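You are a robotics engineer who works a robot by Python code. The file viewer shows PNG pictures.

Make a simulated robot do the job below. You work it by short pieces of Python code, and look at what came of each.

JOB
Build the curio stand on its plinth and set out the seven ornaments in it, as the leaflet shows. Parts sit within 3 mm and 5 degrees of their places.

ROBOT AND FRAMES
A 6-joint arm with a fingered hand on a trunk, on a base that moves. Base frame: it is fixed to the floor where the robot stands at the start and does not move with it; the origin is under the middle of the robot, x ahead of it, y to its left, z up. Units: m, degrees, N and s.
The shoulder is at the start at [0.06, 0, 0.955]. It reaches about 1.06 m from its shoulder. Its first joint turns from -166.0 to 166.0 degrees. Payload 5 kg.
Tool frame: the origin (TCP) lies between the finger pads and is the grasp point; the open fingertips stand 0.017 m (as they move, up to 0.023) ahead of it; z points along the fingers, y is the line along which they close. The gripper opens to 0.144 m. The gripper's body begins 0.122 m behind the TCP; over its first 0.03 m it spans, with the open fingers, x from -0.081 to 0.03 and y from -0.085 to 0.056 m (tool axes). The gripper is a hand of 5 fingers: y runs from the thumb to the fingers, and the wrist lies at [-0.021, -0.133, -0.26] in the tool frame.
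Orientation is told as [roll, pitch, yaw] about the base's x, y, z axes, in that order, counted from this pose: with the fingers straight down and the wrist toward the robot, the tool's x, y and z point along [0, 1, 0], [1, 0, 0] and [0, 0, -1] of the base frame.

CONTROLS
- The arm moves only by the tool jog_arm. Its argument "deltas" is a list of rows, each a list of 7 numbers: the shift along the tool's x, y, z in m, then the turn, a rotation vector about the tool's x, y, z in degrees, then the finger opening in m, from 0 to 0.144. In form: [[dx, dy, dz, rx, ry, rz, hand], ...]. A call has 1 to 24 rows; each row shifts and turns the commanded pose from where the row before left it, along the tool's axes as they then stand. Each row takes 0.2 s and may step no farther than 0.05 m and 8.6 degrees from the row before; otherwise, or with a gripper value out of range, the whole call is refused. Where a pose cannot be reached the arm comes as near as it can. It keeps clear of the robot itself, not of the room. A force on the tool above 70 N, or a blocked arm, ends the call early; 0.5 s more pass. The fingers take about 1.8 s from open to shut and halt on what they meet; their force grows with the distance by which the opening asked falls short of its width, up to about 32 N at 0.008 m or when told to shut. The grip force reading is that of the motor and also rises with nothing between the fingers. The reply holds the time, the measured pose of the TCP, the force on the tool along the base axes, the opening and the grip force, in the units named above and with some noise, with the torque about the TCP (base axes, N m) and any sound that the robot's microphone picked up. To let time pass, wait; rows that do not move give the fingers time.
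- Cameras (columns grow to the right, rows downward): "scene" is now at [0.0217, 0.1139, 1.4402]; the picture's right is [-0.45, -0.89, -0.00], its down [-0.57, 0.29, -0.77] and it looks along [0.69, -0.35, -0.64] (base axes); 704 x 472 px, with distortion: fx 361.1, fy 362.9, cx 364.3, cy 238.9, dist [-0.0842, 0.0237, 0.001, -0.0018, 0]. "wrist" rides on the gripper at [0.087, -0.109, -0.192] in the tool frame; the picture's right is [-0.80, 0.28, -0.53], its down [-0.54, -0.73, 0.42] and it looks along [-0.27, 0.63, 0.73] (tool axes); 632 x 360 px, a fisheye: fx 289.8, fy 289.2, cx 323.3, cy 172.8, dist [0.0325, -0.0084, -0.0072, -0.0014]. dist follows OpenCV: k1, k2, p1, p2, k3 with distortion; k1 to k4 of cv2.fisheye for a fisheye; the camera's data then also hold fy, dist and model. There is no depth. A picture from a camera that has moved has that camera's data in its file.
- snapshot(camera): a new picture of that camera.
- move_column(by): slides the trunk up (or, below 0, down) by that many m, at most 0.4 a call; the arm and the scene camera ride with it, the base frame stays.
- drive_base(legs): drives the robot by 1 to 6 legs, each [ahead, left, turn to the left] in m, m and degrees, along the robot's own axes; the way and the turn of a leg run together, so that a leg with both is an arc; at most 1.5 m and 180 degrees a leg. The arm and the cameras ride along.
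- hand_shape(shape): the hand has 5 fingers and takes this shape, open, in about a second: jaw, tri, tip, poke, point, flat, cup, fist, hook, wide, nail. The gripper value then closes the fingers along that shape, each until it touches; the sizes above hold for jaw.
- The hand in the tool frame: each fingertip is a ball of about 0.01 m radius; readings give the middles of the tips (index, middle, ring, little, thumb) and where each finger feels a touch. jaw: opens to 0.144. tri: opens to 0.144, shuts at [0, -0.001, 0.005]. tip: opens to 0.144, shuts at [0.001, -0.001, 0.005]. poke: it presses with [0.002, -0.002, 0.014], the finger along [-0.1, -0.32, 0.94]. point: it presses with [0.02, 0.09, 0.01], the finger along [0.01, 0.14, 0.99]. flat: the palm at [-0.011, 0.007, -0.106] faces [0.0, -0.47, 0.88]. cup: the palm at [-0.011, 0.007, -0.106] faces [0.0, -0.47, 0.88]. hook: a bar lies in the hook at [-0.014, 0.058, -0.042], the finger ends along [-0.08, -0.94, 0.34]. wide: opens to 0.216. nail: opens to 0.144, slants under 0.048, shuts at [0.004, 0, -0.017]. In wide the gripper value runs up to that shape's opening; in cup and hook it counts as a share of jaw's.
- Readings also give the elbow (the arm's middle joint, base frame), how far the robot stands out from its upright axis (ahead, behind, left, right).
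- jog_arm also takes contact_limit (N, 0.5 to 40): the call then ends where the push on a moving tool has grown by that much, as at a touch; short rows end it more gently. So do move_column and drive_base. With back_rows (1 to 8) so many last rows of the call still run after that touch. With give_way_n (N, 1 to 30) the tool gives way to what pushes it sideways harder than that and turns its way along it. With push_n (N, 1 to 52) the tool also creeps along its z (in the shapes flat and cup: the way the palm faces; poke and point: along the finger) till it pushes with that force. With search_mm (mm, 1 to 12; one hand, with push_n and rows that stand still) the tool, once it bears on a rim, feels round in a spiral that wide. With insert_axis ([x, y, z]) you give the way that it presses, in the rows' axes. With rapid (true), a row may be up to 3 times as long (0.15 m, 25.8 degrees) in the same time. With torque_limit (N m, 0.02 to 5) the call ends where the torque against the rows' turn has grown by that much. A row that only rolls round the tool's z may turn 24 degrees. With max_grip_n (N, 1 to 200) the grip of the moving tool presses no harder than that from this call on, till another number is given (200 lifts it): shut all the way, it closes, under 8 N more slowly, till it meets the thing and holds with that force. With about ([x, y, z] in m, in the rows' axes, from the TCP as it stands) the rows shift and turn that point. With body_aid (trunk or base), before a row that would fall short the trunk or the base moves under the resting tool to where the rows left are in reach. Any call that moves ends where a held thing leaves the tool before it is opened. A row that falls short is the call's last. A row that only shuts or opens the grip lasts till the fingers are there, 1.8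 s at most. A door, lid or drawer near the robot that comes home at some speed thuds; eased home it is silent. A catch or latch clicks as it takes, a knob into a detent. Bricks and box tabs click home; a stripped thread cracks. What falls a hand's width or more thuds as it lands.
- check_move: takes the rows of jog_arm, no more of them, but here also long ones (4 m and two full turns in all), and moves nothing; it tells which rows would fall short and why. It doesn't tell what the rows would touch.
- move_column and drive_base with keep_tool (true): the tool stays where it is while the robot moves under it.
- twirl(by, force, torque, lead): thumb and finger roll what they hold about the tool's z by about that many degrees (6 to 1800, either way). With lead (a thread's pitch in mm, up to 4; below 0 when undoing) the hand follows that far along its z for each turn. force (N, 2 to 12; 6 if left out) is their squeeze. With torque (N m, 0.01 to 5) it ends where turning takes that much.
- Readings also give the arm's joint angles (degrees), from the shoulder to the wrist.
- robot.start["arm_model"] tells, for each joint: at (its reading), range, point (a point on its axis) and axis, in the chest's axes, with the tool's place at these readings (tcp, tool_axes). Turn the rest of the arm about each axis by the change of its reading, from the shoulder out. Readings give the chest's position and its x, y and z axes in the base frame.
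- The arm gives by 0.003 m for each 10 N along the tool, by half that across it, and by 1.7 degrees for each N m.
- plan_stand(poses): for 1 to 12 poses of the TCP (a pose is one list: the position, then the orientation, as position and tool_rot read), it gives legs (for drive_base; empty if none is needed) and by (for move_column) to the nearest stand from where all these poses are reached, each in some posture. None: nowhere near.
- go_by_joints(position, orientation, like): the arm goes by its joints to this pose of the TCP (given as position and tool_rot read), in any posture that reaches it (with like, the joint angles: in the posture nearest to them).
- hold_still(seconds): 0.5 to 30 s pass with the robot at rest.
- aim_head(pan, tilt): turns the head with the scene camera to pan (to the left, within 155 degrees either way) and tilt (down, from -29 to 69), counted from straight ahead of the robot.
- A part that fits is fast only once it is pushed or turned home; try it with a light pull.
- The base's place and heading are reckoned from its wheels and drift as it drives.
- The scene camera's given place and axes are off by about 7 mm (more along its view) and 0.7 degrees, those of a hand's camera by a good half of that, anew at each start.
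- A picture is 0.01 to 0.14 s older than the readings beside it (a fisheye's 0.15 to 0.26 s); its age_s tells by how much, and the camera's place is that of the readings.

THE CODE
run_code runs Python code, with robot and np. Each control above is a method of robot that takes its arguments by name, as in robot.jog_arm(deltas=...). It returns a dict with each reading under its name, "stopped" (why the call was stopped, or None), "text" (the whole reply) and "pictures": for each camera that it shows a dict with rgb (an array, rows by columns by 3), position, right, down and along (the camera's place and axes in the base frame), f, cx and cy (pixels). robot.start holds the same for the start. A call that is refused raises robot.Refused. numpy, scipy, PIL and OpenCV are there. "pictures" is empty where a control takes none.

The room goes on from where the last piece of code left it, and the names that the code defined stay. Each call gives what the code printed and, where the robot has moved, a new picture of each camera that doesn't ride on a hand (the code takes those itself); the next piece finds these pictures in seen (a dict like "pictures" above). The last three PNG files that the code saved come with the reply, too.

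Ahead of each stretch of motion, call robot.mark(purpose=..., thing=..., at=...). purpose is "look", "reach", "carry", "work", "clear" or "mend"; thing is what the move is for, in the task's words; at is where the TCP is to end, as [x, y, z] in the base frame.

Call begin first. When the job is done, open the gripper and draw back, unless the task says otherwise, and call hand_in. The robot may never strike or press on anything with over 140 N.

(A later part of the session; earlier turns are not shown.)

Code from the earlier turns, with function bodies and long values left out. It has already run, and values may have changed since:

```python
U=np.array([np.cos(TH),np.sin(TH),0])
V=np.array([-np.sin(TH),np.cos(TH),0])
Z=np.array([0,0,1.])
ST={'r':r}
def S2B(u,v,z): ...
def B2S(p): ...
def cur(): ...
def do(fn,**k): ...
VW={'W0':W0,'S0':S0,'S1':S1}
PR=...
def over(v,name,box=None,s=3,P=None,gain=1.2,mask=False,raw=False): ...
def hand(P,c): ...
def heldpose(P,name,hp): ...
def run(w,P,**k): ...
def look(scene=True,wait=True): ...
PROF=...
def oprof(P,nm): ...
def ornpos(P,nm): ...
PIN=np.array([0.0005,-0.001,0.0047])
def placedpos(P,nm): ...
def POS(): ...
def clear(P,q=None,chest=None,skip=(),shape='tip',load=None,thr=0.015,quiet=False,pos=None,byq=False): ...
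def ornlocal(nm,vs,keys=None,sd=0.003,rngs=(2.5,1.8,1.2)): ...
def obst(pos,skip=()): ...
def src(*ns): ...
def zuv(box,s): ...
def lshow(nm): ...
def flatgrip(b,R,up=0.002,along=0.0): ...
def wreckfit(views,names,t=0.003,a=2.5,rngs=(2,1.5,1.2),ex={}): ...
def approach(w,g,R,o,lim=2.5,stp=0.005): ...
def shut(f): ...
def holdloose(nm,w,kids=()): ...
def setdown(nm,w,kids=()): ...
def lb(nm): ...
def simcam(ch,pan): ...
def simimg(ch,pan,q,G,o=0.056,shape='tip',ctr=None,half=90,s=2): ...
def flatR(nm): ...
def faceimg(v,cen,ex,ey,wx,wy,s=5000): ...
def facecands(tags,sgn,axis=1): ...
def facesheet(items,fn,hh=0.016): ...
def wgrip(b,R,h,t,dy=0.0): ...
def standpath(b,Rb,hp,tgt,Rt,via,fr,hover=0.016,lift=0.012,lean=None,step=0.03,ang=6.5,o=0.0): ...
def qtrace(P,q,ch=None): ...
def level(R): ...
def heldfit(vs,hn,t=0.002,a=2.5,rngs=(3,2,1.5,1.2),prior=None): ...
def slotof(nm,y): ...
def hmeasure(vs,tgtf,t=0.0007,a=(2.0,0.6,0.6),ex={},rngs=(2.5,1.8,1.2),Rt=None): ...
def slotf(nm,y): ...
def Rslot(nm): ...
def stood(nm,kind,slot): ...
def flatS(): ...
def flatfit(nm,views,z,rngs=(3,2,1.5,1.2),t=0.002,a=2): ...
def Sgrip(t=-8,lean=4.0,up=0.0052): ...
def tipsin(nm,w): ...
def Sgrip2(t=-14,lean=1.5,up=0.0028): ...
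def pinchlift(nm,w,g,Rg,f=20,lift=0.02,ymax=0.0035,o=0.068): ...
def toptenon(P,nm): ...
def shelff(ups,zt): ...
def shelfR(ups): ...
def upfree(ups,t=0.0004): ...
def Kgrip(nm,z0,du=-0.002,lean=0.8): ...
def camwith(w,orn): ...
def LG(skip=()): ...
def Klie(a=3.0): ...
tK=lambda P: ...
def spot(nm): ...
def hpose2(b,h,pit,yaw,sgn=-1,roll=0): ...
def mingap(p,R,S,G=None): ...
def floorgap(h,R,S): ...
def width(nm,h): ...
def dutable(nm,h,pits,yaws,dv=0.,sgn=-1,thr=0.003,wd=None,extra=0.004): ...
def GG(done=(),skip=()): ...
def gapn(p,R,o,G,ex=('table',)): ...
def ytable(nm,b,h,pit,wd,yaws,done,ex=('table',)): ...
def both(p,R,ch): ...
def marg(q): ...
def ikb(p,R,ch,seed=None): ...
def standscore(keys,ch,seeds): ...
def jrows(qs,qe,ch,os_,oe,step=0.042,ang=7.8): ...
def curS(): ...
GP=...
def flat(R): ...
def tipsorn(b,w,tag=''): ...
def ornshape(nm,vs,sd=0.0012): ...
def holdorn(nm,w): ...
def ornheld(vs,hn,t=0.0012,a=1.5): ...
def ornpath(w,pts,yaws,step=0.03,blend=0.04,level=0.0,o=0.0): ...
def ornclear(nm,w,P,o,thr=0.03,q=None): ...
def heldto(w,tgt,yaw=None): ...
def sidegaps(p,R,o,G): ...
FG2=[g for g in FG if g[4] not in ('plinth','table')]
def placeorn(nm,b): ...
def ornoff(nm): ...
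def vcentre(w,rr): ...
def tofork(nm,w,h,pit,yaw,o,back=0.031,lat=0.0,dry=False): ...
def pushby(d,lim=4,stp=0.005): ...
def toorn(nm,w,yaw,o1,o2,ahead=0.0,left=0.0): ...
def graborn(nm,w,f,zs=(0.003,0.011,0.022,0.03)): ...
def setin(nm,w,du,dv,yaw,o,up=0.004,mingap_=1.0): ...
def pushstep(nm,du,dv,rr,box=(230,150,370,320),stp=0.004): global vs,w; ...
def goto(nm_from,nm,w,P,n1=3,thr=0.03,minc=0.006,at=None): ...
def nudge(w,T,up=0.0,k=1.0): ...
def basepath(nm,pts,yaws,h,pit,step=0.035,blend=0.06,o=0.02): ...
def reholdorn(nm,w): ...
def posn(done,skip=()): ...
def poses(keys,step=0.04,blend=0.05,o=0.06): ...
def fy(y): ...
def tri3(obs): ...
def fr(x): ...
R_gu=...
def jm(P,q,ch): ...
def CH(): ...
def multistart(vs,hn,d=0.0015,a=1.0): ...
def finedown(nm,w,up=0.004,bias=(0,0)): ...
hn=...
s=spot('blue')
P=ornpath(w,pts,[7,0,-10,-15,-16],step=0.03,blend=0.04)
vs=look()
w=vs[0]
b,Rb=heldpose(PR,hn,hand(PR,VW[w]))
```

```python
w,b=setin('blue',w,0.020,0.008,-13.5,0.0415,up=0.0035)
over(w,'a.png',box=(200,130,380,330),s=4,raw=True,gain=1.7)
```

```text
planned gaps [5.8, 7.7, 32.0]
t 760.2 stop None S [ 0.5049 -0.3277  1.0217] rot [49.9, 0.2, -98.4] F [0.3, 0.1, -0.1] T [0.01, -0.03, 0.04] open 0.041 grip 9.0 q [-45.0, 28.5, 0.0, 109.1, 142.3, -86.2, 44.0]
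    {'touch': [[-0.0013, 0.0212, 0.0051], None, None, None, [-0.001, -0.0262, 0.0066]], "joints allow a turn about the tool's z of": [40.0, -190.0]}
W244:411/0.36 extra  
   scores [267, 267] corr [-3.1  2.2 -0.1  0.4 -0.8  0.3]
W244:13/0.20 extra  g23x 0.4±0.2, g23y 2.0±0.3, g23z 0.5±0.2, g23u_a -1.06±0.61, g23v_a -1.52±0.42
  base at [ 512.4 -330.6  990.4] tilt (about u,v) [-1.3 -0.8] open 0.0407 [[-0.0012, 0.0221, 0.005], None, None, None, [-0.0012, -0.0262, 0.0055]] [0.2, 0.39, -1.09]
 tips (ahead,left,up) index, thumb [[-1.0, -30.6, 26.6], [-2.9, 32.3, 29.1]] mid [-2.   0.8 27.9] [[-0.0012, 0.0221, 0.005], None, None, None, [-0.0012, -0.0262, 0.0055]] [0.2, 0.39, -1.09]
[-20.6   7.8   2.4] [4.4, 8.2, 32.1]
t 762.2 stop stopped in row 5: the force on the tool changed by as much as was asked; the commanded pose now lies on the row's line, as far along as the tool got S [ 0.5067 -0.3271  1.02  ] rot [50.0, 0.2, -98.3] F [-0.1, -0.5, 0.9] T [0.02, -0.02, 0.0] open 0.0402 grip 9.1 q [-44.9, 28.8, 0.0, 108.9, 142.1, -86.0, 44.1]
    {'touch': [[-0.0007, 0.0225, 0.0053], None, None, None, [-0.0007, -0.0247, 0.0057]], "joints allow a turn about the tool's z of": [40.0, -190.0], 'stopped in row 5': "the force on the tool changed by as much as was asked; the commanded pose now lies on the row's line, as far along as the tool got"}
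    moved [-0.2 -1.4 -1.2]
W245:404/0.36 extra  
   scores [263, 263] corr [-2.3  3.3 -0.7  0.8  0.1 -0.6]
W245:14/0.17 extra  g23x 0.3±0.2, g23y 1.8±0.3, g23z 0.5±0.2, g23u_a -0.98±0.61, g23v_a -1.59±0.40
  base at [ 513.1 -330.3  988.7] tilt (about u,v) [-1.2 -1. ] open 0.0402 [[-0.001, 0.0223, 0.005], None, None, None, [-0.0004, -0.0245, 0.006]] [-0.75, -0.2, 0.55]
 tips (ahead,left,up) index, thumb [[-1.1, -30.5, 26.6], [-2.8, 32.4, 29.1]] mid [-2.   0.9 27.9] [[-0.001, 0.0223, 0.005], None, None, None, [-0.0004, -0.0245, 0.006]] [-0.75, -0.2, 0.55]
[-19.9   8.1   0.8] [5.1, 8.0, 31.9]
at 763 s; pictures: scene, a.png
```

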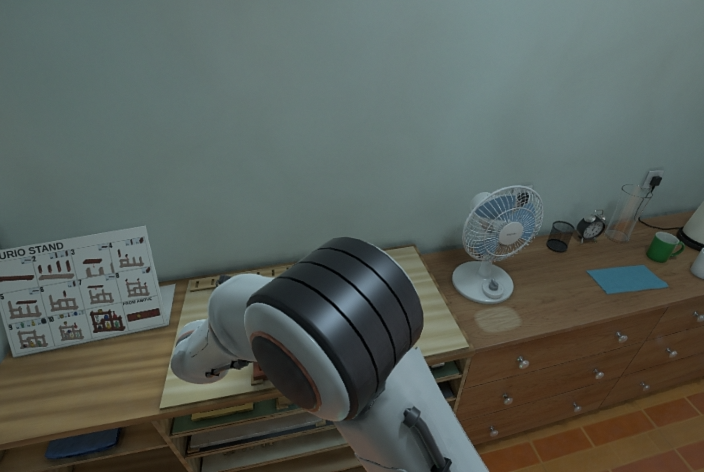

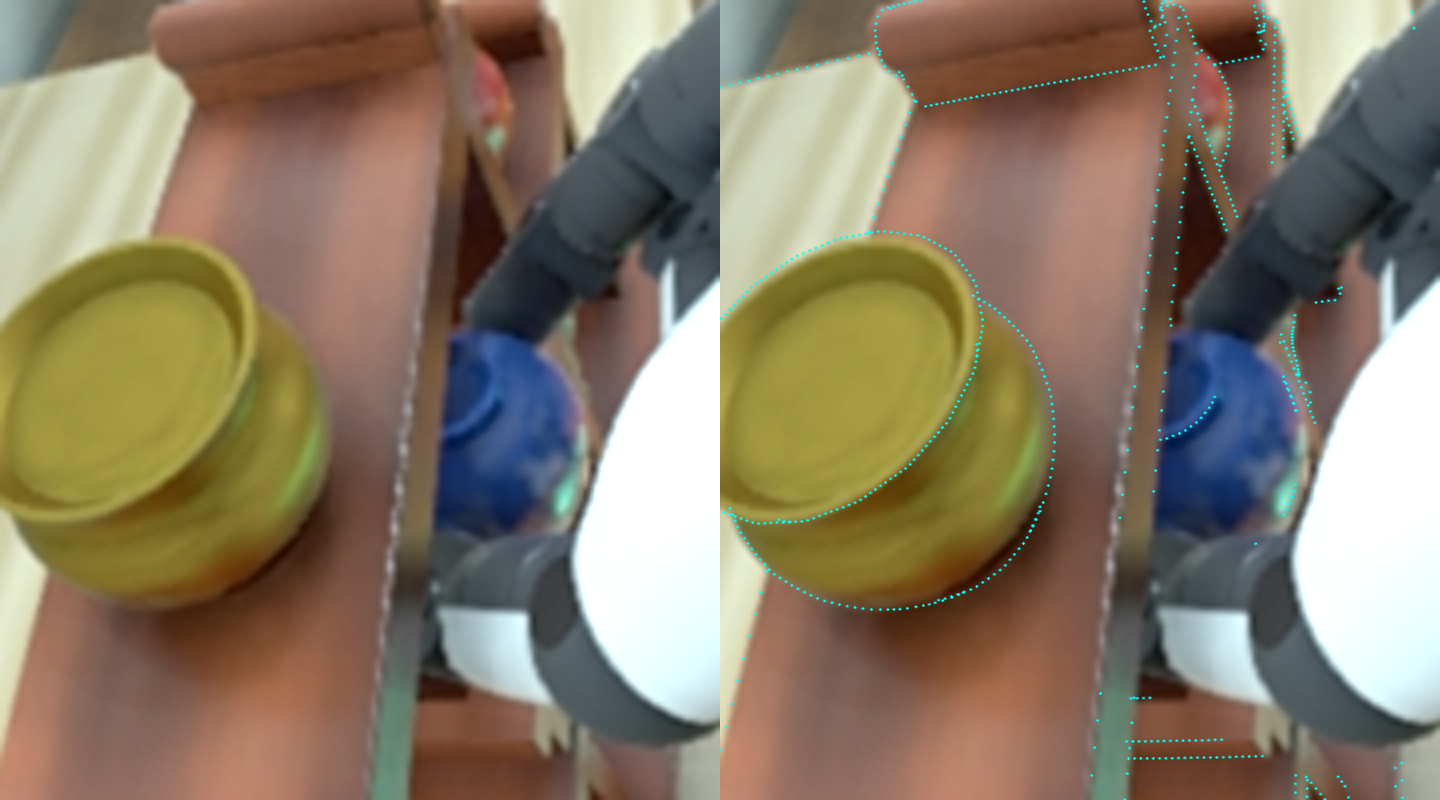

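```python
robot.mark(purpose='clear',thing='blue jar',at=[float(x) for x in cur()[0]])
ST['o']=0.051
r=do(robot.jog_arm,deltas=[[0,0,0,0,0,0,0.051]])
placeorn('blue',b)
vs=look(scene=False); w=vs[0]; ornlocal('blue',vs); print(np.round(ornoff('blue')*1e3,1)); T=tipsorn(placedpos(PR,'blue'),w)
print([float(x) for x in sidegaps(*hand(PR,VW[w]),0.051,FG2)])
over(w,'a.png',box=(200,130,380,330),s=4,raw=True,gain=1.7)
for h,pit,yaw in [(0.022,48,-16),(0.020,50,-20),(0.018,50,-20),(0.018,50,-15)]:
    g,Rg=hpose2(s,h,pit,yaw); g=g-flat(Rg)*0.030
    print(h,pit,yaw,[float(x) for x in sidegaps(g,Rg,0.012,FG2)])
```

```text
t 764.8 stop None S [ 0.5068 -0.327   1.0199] rot [50.0, 0.2, -98.3] F [0.2, 0.3, -0.2] T [0.02, 0.01, -0.03] open 0.0492 grip 0.1 q [-44.9, 28.7, 0.0, 109.1, 142.0, -85.9, 44.1]
    {'mean force': [-0.15, -0.04, 0.22], "joints allow a turn about the tool's z of": [40.0, -190.0]}
W246:403/0.34 extra  
   scores [270, 270] corr [-1.3  1.8 -0.   0.2 -0.3 -0.3]
W246:21/0.51 extra  bluex -20.4±0.2, bluey 8.0±0.2
[-20.7   9.    0.1]
 tips (ahead,left,up) index, thumb [[0.3, -40.3, 27.1], [-1.7, 33.6, 28.9]] mid [-0.7 -3.3 28. ] None [0.03, -0.02, 0.15]
[4.8, 4.5, 31.9]
0.022 48 -16 [7.5, 10.2, 39.6]
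0.02 50 -20 [5.5, 8.3, 39.7]
0.018 50 -20 [3.5, 6.3, 40.5]
0.018 50 -15 [3.5, 6.2, 43.2]
at 765 s; pictures: scene, a.png
```

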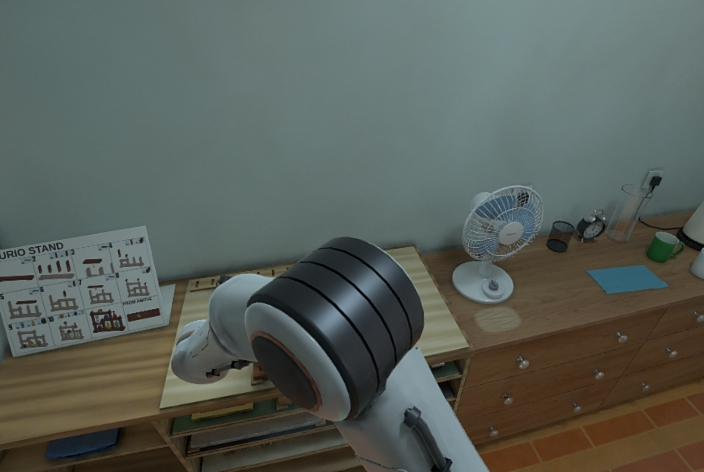

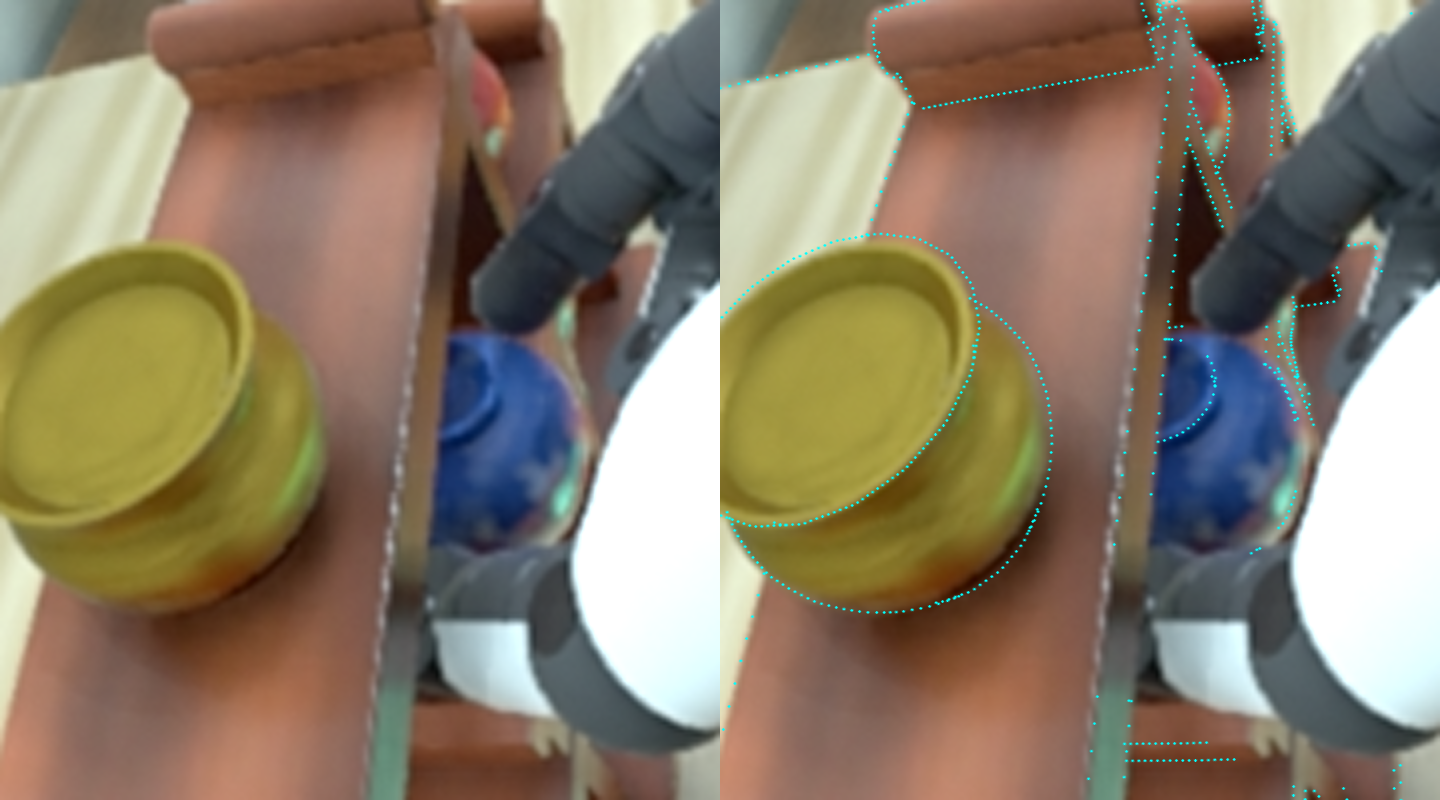

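```python
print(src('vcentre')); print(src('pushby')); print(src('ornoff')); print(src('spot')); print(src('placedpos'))
P=tofork('blue',w,0.022,49,-20,0.012,back=0.036,dry=True)
for p,R,o in P: print(np.round(B2S(p+R@PIN-placedpos(PR,'blue'))*1e3,1),round(o,4),end=' '); clear([(p,R,o)],thr=0.008)
```

```text
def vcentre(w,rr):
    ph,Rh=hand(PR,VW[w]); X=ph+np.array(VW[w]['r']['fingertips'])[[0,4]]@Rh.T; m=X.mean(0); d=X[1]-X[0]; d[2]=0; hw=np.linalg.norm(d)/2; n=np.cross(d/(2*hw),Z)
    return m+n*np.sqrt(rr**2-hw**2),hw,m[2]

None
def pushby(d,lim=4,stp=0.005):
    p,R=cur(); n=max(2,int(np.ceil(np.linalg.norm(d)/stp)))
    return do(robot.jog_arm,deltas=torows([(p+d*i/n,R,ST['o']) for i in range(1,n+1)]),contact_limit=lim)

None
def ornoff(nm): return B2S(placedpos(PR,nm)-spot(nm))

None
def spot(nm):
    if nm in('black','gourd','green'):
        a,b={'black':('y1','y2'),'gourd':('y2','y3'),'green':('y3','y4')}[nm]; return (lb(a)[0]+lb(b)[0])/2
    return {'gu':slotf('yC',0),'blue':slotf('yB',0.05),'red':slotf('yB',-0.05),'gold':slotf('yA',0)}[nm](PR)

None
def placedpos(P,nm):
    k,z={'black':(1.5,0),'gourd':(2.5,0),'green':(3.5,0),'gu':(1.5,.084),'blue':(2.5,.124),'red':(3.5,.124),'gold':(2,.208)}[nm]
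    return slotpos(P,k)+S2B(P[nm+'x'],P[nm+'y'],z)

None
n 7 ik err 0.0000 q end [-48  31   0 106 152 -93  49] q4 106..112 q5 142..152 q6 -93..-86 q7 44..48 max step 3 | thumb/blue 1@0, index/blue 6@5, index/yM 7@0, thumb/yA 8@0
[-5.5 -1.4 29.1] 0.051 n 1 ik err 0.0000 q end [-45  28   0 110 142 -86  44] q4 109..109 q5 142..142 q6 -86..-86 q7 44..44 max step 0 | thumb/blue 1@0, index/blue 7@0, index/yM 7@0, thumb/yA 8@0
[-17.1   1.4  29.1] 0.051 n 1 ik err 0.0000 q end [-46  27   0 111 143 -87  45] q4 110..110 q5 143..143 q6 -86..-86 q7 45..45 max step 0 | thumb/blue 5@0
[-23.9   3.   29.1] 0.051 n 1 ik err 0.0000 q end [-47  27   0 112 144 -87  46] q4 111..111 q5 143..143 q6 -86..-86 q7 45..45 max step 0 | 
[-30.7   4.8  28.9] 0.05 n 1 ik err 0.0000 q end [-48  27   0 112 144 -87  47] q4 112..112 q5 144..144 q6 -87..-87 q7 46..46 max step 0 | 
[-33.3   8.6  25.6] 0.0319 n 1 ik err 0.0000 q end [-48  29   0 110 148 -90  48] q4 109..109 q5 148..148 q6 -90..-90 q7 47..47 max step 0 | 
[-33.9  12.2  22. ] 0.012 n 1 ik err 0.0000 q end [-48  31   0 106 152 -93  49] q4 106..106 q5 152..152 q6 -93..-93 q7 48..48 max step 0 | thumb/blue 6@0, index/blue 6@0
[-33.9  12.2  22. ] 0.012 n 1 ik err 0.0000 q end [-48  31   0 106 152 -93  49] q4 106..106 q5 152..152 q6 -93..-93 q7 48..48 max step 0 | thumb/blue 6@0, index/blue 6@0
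at 765 s; pictures: none, as the robot has not moved
```

```python
robot.mark(purpose='reach',thing='blue jar',at=[float(x) for x in P[-1][0]])
r=run(w,P)
vs=look(scene=False); w=vs[0]; ornlocal('blue',vs); print(np.round(ornoff('blue')*1e3,1)); T=tipsorn(placedpos(PR,'blue'),w)
c,hw,z=vcentre(w,0.0325); print('fork centre',np.round(B2S(c-spot('blue'))*1e3,1),hw)
over(w,'a.png',box=(200,130,380,330),s=4,raw=True,gain=1.7)
```

```text
t 767.2 stop None S [ 0.4752 -0.3136  1.0119] rot [49.3, 0.0, -104.6] F [-0.1, -0.1, 0.0] T [-0.04, -0.03, 0.01] open 0.0118 grip 0.1 q [-48.3, 31.1, 0.0, 106.2, 151.8, -93.5, 49.5]
    {"joints allow a turn about the tool's z of": [30.0, -190.0]}
W247:593/0.35 extra  
   scores [377, 377] corr [-3.6 -0.3 -2.3  0.4 -1.2 -0.6]
W247:35/0.61 extra  bluex -20.9±0.2, bluey 6.9±0.3
[-21.2   7.9   0.1]
 tips (ahead,left,up) index, thumb [[-35.2, -15.6, 21.6], [-34.5, 16.6, 19.8]] mid [-34.9   0.5  20.7] None [-0.5, 0.32, -0.2]
fork centre [-27.5  10.1  20.8] 0.016104931778506294
at 768 s; pictures: scene, a.png
```

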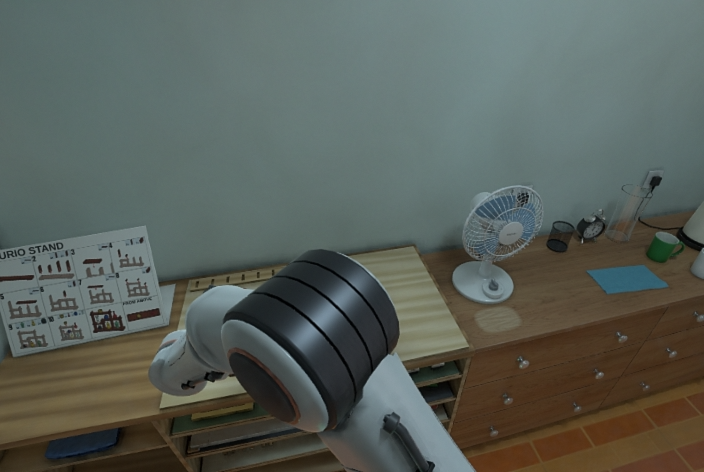

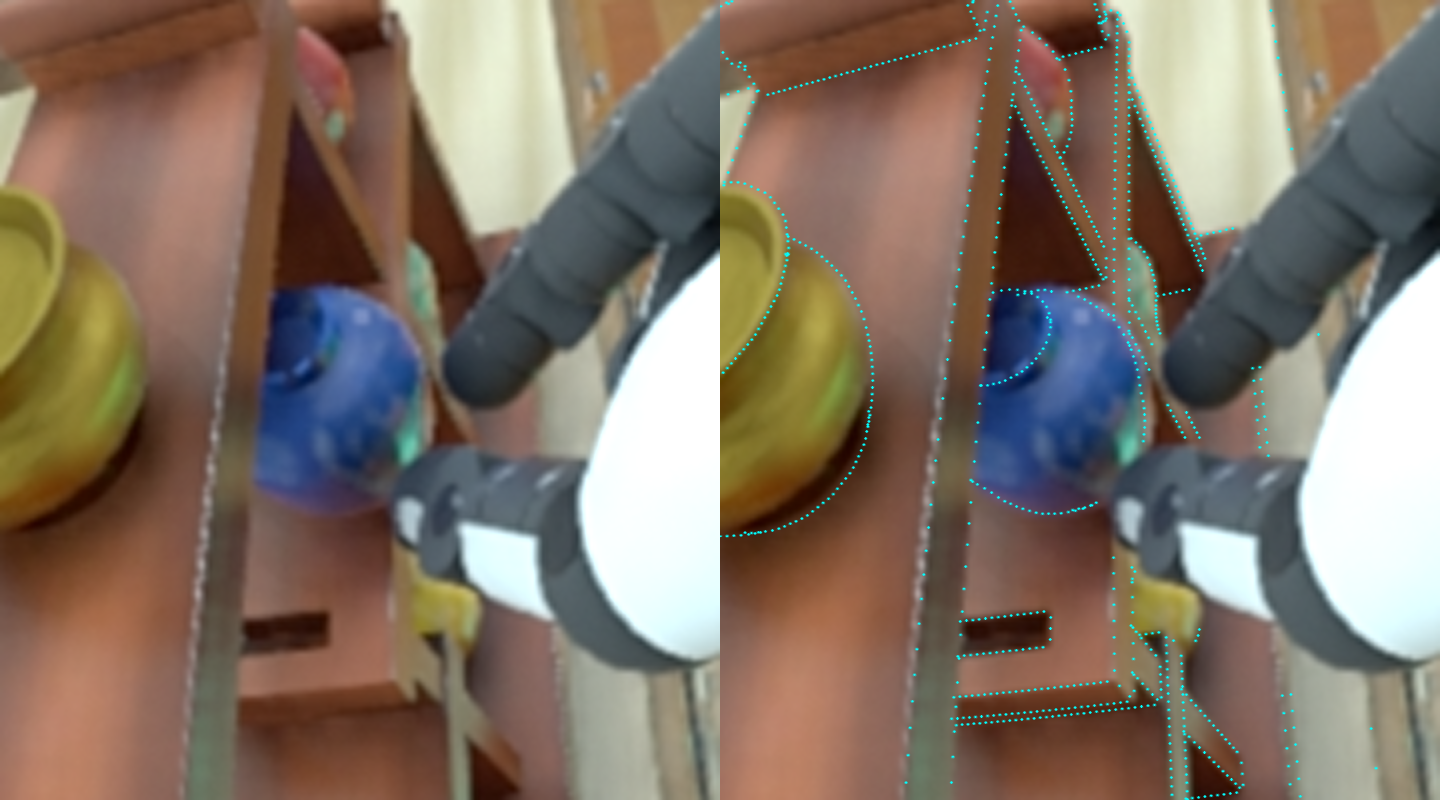

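```python
robot.mark(purpose='work',thing='blue jar',at=[float(x) for x in cur()[0]+S2B(0.0275,-0.0101,0)])
placeorn('blue',spot('blue')+S2B(-0.0275,0.0101,0))
pushstep('blue',0.0205,-0.0076,0.0325,box=(220,150,380,320))
print([float(x) for x in sidegaps(*hand(PR,VW[w]),0.012,FG2)])
```

```text
t 769.3 stop None S [ 0.4959 -0.3193  1.0114] rot [49.3, -0.1, -104.6] F [-0.5, -0.4, 0.4] T [0.02, 0.02, -0.01] open 0.0117 grip 0.1 q [-46.2, 32.5, 0.0, 103.8, 150.4, -92.7, 47.5]
    {"joints allow a turn about the tool's z of": [30.0, -190.0]}
W248:552/0.41 extra  
   scores [343, 344] corr [-3.4  1.6 -1.1  0.4 -0.  -0.1]
W248:9/0.20 S248:0/0.00 extra  bluex -6.0±0.3, bluey 4.2±0.4
ornament off [-6.3  5.2  0.1] 0.0117
 tips (ahead,left,up) index, thumb [[-28.2, -16.9, 21.9], [-27.5, 15.3, 20.2]] mid [-27.9  -0.8  21.1] None [0.06, 0.1, 0.01]
by fork [-6.4  3.8 21.2] 0.01610477667420504
[7.3, 11.5, 42.9]
at 770 s; pictures: scene, a.png
```

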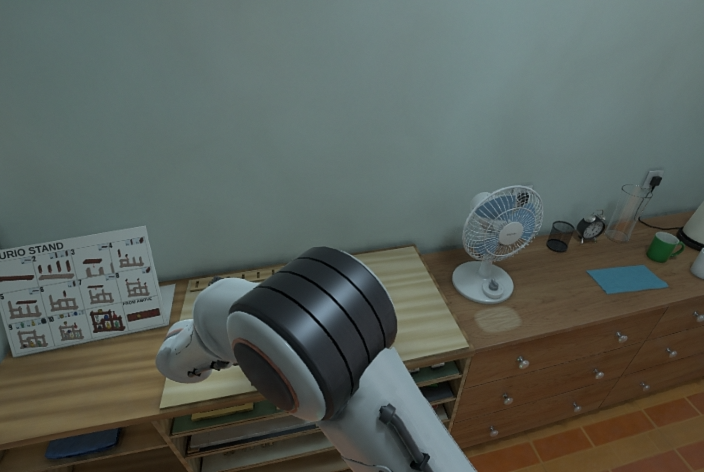

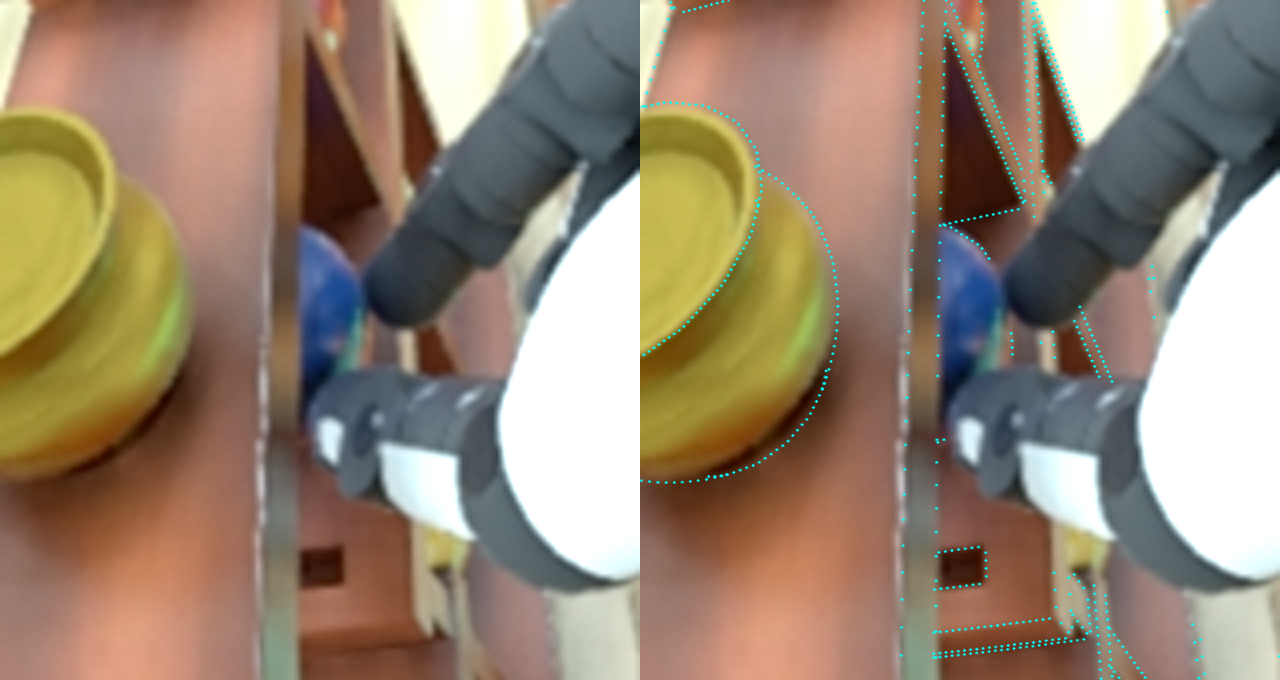

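```python
pushstep('blue',0.0053,-0.0036,0.033,box=(220,150,380,320),stp=0.0025)
print([float(x) for x in sidegaps(*hand(PR,VW[w]),0.012,FG2)])
```

```text
t 770.9 stop None S [ 0.4996 -0.3235  1.0121] rot [49.3, -0.1, -104.6] F [-0.1, -0.3, 0.3] T [0.04, -0.01, 0.01] open 0.0117 grip 0.0 q [-45.5, 32.6, 0.0, 103.6, 149.6, -92.1, 47.0]
    {"joints allow a turn about the tool's z of": [30.0, -190.0]}
W249:526/0.38 extra  
   scores [334, 335] corr [-3.4  1.6 -2.   1.  -0.8 -0.5]
W249:2/0.00 S249:0/0.00 extra  bluex -0.5±0.8, bluey 0.8±1.3
ornament off [-0.8  1.7  0.1] 0.0117
 tips (ahead,left,up) index, thumb [[-28.2, -17.8, 21.4], [-27.4, 14.4, 19.6]] mid [-27.8  -1.7  20.5] None [-0.06, -0.15, 0.0]
by fork [-0.6 -0.9 20.6] 0.016105025898305685
[6.7, 9.4, 38.1]
at 771 s; pictures: scene, a.png
```

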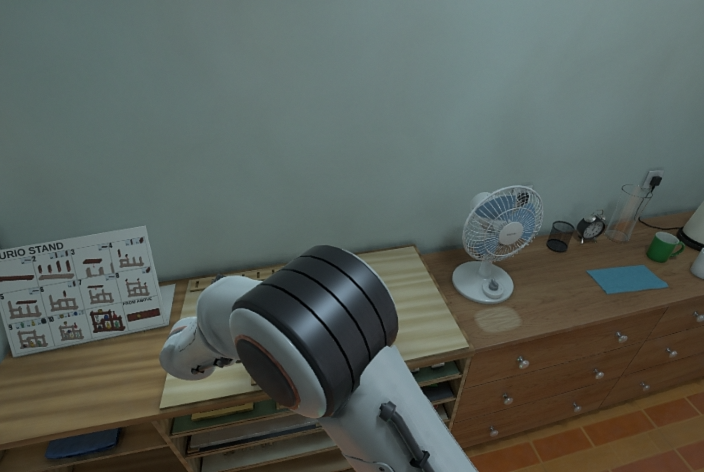

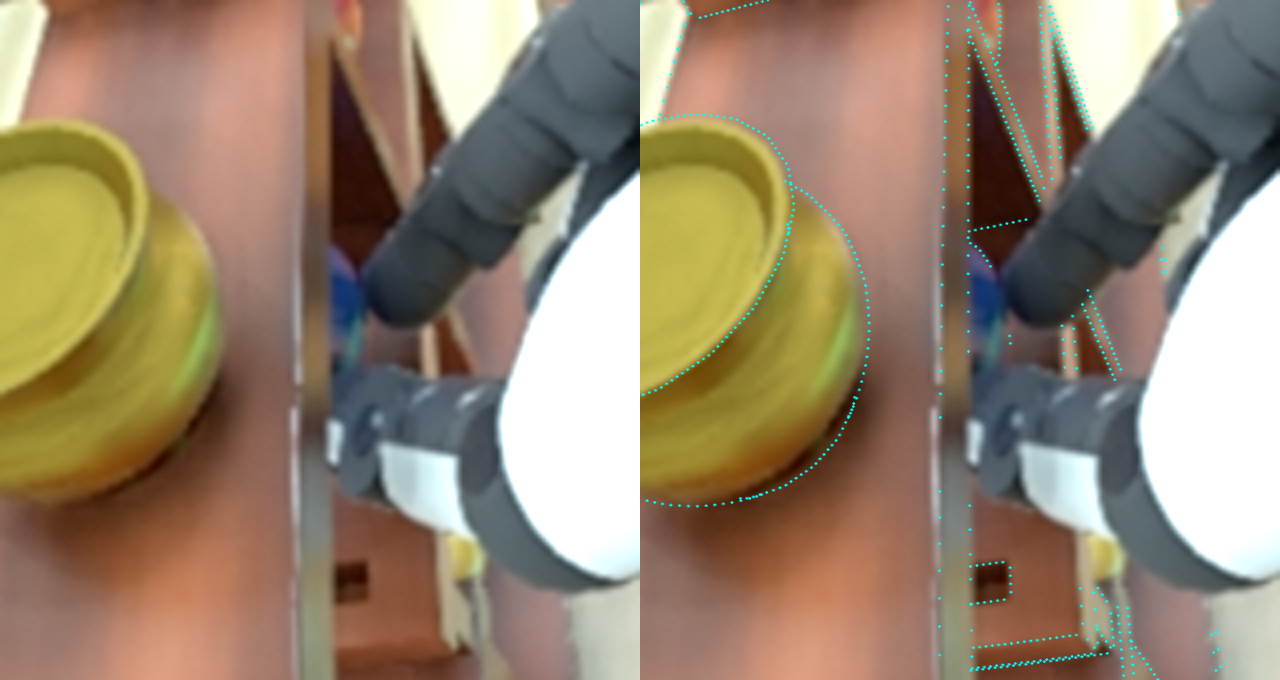

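```python
placeorn('blue',spot('blue')+S2B(-0.0006,0.0003,0))
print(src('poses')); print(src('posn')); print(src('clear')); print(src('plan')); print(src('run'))
print(GP['gu'],PROF['gu'],np.round(oprof(PR,'gu')*1e3,1).tolist(), B2S(ornpos(PR,'gu')), B2S(spot('gu')))
print(R_gu)
print(np.round(B2S(cur()[0]),4), ST['r']['joints'] if 'joints' in ST['r'] else list(ST['r'].keys()))
```

```text
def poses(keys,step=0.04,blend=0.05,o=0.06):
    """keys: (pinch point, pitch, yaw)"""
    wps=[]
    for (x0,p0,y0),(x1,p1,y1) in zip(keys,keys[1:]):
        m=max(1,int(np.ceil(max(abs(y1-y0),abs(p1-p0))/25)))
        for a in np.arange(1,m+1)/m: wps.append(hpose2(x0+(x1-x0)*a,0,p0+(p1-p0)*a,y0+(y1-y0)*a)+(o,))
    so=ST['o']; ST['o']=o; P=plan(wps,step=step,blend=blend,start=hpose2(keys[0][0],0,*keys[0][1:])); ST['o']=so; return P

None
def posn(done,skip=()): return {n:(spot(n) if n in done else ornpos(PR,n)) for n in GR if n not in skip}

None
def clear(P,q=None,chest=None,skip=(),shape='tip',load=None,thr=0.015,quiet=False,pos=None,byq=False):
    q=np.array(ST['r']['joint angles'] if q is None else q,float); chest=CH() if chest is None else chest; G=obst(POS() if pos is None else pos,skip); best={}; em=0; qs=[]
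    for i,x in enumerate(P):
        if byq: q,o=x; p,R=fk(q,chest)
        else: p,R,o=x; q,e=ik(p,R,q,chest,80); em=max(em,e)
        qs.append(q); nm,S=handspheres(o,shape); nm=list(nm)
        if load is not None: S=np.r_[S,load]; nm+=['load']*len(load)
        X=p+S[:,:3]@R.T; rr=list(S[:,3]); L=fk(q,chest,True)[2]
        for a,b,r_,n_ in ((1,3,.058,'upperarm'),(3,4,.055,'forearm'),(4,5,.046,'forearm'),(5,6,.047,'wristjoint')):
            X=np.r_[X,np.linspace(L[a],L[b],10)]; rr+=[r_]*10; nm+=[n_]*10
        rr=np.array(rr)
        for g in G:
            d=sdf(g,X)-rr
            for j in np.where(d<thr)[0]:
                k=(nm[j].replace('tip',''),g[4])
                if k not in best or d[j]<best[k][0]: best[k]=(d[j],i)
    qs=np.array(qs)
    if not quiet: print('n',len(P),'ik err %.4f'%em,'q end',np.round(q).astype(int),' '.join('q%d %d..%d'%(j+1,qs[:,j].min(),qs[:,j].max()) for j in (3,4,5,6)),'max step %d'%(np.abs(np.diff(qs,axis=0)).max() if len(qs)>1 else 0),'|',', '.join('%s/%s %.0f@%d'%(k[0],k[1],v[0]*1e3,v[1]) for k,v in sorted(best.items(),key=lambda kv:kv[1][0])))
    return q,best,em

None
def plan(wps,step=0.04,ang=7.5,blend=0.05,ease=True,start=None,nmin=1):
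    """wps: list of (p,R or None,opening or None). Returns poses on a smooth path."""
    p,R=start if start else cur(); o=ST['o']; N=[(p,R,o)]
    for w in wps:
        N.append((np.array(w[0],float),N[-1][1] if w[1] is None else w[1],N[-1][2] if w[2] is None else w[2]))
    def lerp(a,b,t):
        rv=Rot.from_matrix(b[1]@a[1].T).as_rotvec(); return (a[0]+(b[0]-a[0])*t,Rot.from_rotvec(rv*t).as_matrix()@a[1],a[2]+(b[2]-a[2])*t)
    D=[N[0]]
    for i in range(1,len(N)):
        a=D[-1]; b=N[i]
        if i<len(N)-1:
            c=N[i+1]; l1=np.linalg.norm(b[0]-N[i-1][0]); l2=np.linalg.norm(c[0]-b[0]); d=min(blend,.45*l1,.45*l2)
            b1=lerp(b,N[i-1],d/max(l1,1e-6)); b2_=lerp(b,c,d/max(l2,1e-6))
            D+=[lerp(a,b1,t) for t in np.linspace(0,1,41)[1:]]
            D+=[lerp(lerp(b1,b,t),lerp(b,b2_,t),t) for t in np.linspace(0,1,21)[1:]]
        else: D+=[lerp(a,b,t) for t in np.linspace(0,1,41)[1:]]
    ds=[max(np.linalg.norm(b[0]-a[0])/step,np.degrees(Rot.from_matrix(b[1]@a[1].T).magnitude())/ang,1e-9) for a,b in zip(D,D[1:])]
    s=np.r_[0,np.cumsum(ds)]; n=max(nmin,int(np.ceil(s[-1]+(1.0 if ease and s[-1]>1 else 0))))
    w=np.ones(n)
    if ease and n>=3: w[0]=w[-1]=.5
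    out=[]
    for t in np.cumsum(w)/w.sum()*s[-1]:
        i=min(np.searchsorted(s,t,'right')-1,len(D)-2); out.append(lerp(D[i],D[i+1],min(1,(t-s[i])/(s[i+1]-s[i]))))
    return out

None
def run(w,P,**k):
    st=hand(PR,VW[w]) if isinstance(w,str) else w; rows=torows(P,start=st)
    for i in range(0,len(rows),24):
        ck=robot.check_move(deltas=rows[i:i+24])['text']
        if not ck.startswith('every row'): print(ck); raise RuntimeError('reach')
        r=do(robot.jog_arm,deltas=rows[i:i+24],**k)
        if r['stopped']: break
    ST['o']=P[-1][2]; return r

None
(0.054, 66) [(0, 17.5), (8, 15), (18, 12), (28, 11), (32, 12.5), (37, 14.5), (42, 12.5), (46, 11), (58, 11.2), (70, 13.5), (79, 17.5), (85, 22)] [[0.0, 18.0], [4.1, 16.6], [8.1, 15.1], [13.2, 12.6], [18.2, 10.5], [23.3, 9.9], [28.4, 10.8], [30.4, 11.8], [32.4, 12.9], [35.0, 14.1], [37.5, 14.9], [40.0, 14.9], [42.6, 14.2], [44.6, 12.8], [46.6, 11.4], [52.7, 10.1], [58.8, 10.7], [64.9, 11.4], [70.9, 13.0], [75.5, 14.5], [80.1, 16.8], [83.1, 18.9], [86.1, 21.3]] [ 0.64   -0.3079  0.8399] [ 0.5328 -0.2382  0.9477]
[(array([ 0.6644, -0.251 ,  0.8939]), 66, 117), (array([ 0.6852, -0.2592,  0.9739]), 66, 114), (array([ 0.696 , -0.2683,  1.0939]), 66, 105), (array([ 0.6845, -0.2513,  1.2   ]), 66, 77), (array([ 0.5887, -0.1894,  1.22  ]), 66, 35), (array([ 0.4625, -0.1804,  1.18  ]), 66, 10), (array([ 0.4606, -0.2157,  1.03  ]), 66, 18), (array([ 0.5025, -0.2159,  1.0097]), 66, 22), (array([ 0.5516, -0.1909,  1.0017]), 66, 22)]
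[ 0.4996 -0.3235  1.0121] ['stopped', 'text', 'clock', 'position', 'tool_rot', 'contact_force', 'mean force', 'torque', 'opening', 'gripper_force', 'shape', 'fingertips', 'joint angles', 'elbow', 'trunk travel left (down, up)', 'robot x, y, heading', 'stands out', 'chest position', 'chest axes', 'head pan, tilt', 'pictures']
at 771 s; pictures: none, as the robot has not moved
```

```python
ph,Rh=hand(PR,VW[w]); pin0=ph+Rh@PIN; f0=flat(Rh)
gu0=ornpos(PR,'gu')+Z*0.054
print(np.round(B2S(pin0),4),[ (g[4]) for g in obst(POS(),())])
hov=gu0-fy(117)*0.05+Z*0.03
keysA=[(pin0-f0*0.05+Z*0.004,49,-20),(S2B(0.43,-0.29,1.08),55,-5),(S2B(0.46,-0.27,1.19),62,15),(S2B(0.57,-0.27,1.22),66,45),(S2B(0.66,-0.32,1.19),66,80),(S2B(0.675,-0.34,1.08),66,106),(S2B(0.672,-0.345,0.98),66,114),(hov,66,117)]
PA=poses(keysA,o=0.05)
q,best,em=clear(PA,thr=0.05)
print(np.round(qtrace(PA)[0]).astype(int) if False else '')
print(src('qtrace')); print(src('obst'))
```

```text
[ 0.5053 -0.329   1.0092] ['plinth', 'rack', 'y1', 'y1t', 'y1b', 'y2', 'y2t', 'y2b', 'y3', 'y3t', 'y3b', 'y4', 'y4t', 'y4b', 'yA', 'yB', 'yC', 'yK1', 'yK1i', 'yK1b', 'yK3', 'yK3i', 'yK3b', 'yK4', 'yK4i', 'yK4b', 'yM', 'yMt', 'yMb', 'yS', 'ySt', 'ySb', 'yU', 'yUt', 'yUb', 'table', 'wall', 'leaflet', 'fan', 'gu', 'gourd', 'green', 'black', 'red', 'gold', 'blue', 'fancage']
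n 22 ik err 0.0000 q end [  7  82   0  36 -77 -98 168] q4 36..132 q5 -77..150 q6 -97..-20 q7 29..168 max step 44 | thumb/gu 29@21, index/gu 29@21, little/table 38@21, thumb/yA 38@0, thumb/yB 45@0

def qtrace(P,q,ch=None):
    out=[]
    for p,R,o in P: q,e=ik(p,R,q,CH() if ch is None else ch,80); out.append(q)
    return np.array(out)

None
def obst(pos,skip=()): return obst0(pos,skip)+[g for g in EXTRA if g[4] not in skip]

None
at 771 s; pictures: none, as the robot has not moved
```

```python
qn=np.array(ST['r']['joint angles']); print(qn); print([j['range'] for j in robot.start['arm_model']['joints']] if 'joints' in robot.start['arm_model'] else robot.start['arm_model'].keys())
print(np.round(qtrace(PA,qn)).astype(int))
Pr=poses(R_gu[::-1],o=0.05)
print(np.round(qtrace(Pr,qn)).astype(int)); print(CH()); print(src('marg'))
```

```text
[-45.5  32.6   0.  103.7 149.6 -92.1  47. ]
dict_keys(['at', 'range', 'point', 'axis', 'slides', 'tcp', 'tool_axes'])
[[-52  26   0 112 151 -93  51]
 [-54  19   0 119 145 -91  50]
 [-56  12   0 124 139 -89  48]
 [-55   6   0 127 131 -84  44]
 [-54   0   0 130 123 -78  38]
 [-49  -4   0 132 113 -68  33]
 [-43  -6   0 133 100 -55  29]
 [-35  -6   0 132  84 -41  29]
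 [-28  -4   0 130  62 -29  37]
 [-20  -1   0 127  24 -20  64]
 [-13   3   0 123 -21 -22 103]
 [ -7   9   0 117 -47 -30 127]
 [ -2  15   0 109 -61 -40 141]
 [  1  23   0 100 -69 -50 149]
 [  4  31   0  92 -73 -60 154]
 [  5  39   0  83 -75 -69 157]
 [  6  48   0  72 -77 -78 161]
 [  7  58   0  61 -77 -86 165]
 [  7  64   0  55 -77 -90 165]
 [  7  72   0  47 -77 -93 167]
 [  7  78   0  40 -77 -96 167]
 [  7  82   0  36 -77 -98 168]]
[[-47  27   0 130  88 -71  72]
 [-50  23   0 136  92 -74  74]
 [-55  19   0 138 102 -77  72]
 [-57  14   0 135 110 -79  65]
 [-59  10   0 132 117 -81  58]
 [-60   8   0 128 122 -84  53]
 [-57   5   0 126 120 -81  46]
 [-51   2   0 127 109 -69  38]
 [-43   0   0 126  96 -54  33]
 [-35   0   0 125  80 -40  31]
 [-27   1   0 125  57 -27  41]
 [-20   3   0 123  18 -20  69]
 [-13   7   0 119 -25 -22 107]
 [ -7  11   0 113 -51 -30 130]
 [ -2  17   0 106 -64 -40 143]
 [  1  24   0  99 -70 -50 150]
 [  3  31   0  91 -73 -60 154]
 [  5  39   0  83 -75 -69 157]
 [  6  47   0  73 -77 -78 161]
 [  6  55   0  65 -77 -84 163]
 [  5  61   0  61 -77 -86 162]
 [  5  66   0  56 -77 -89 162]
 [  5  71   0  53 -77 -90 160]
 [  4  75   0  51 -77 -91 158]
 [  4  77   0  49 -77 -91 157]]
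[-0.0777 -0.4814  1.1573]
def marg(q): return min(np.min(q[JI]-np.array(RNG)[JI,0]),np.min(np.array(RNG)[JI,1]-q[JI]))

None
at 771 s; pictures: none, as the robot has not moved
```

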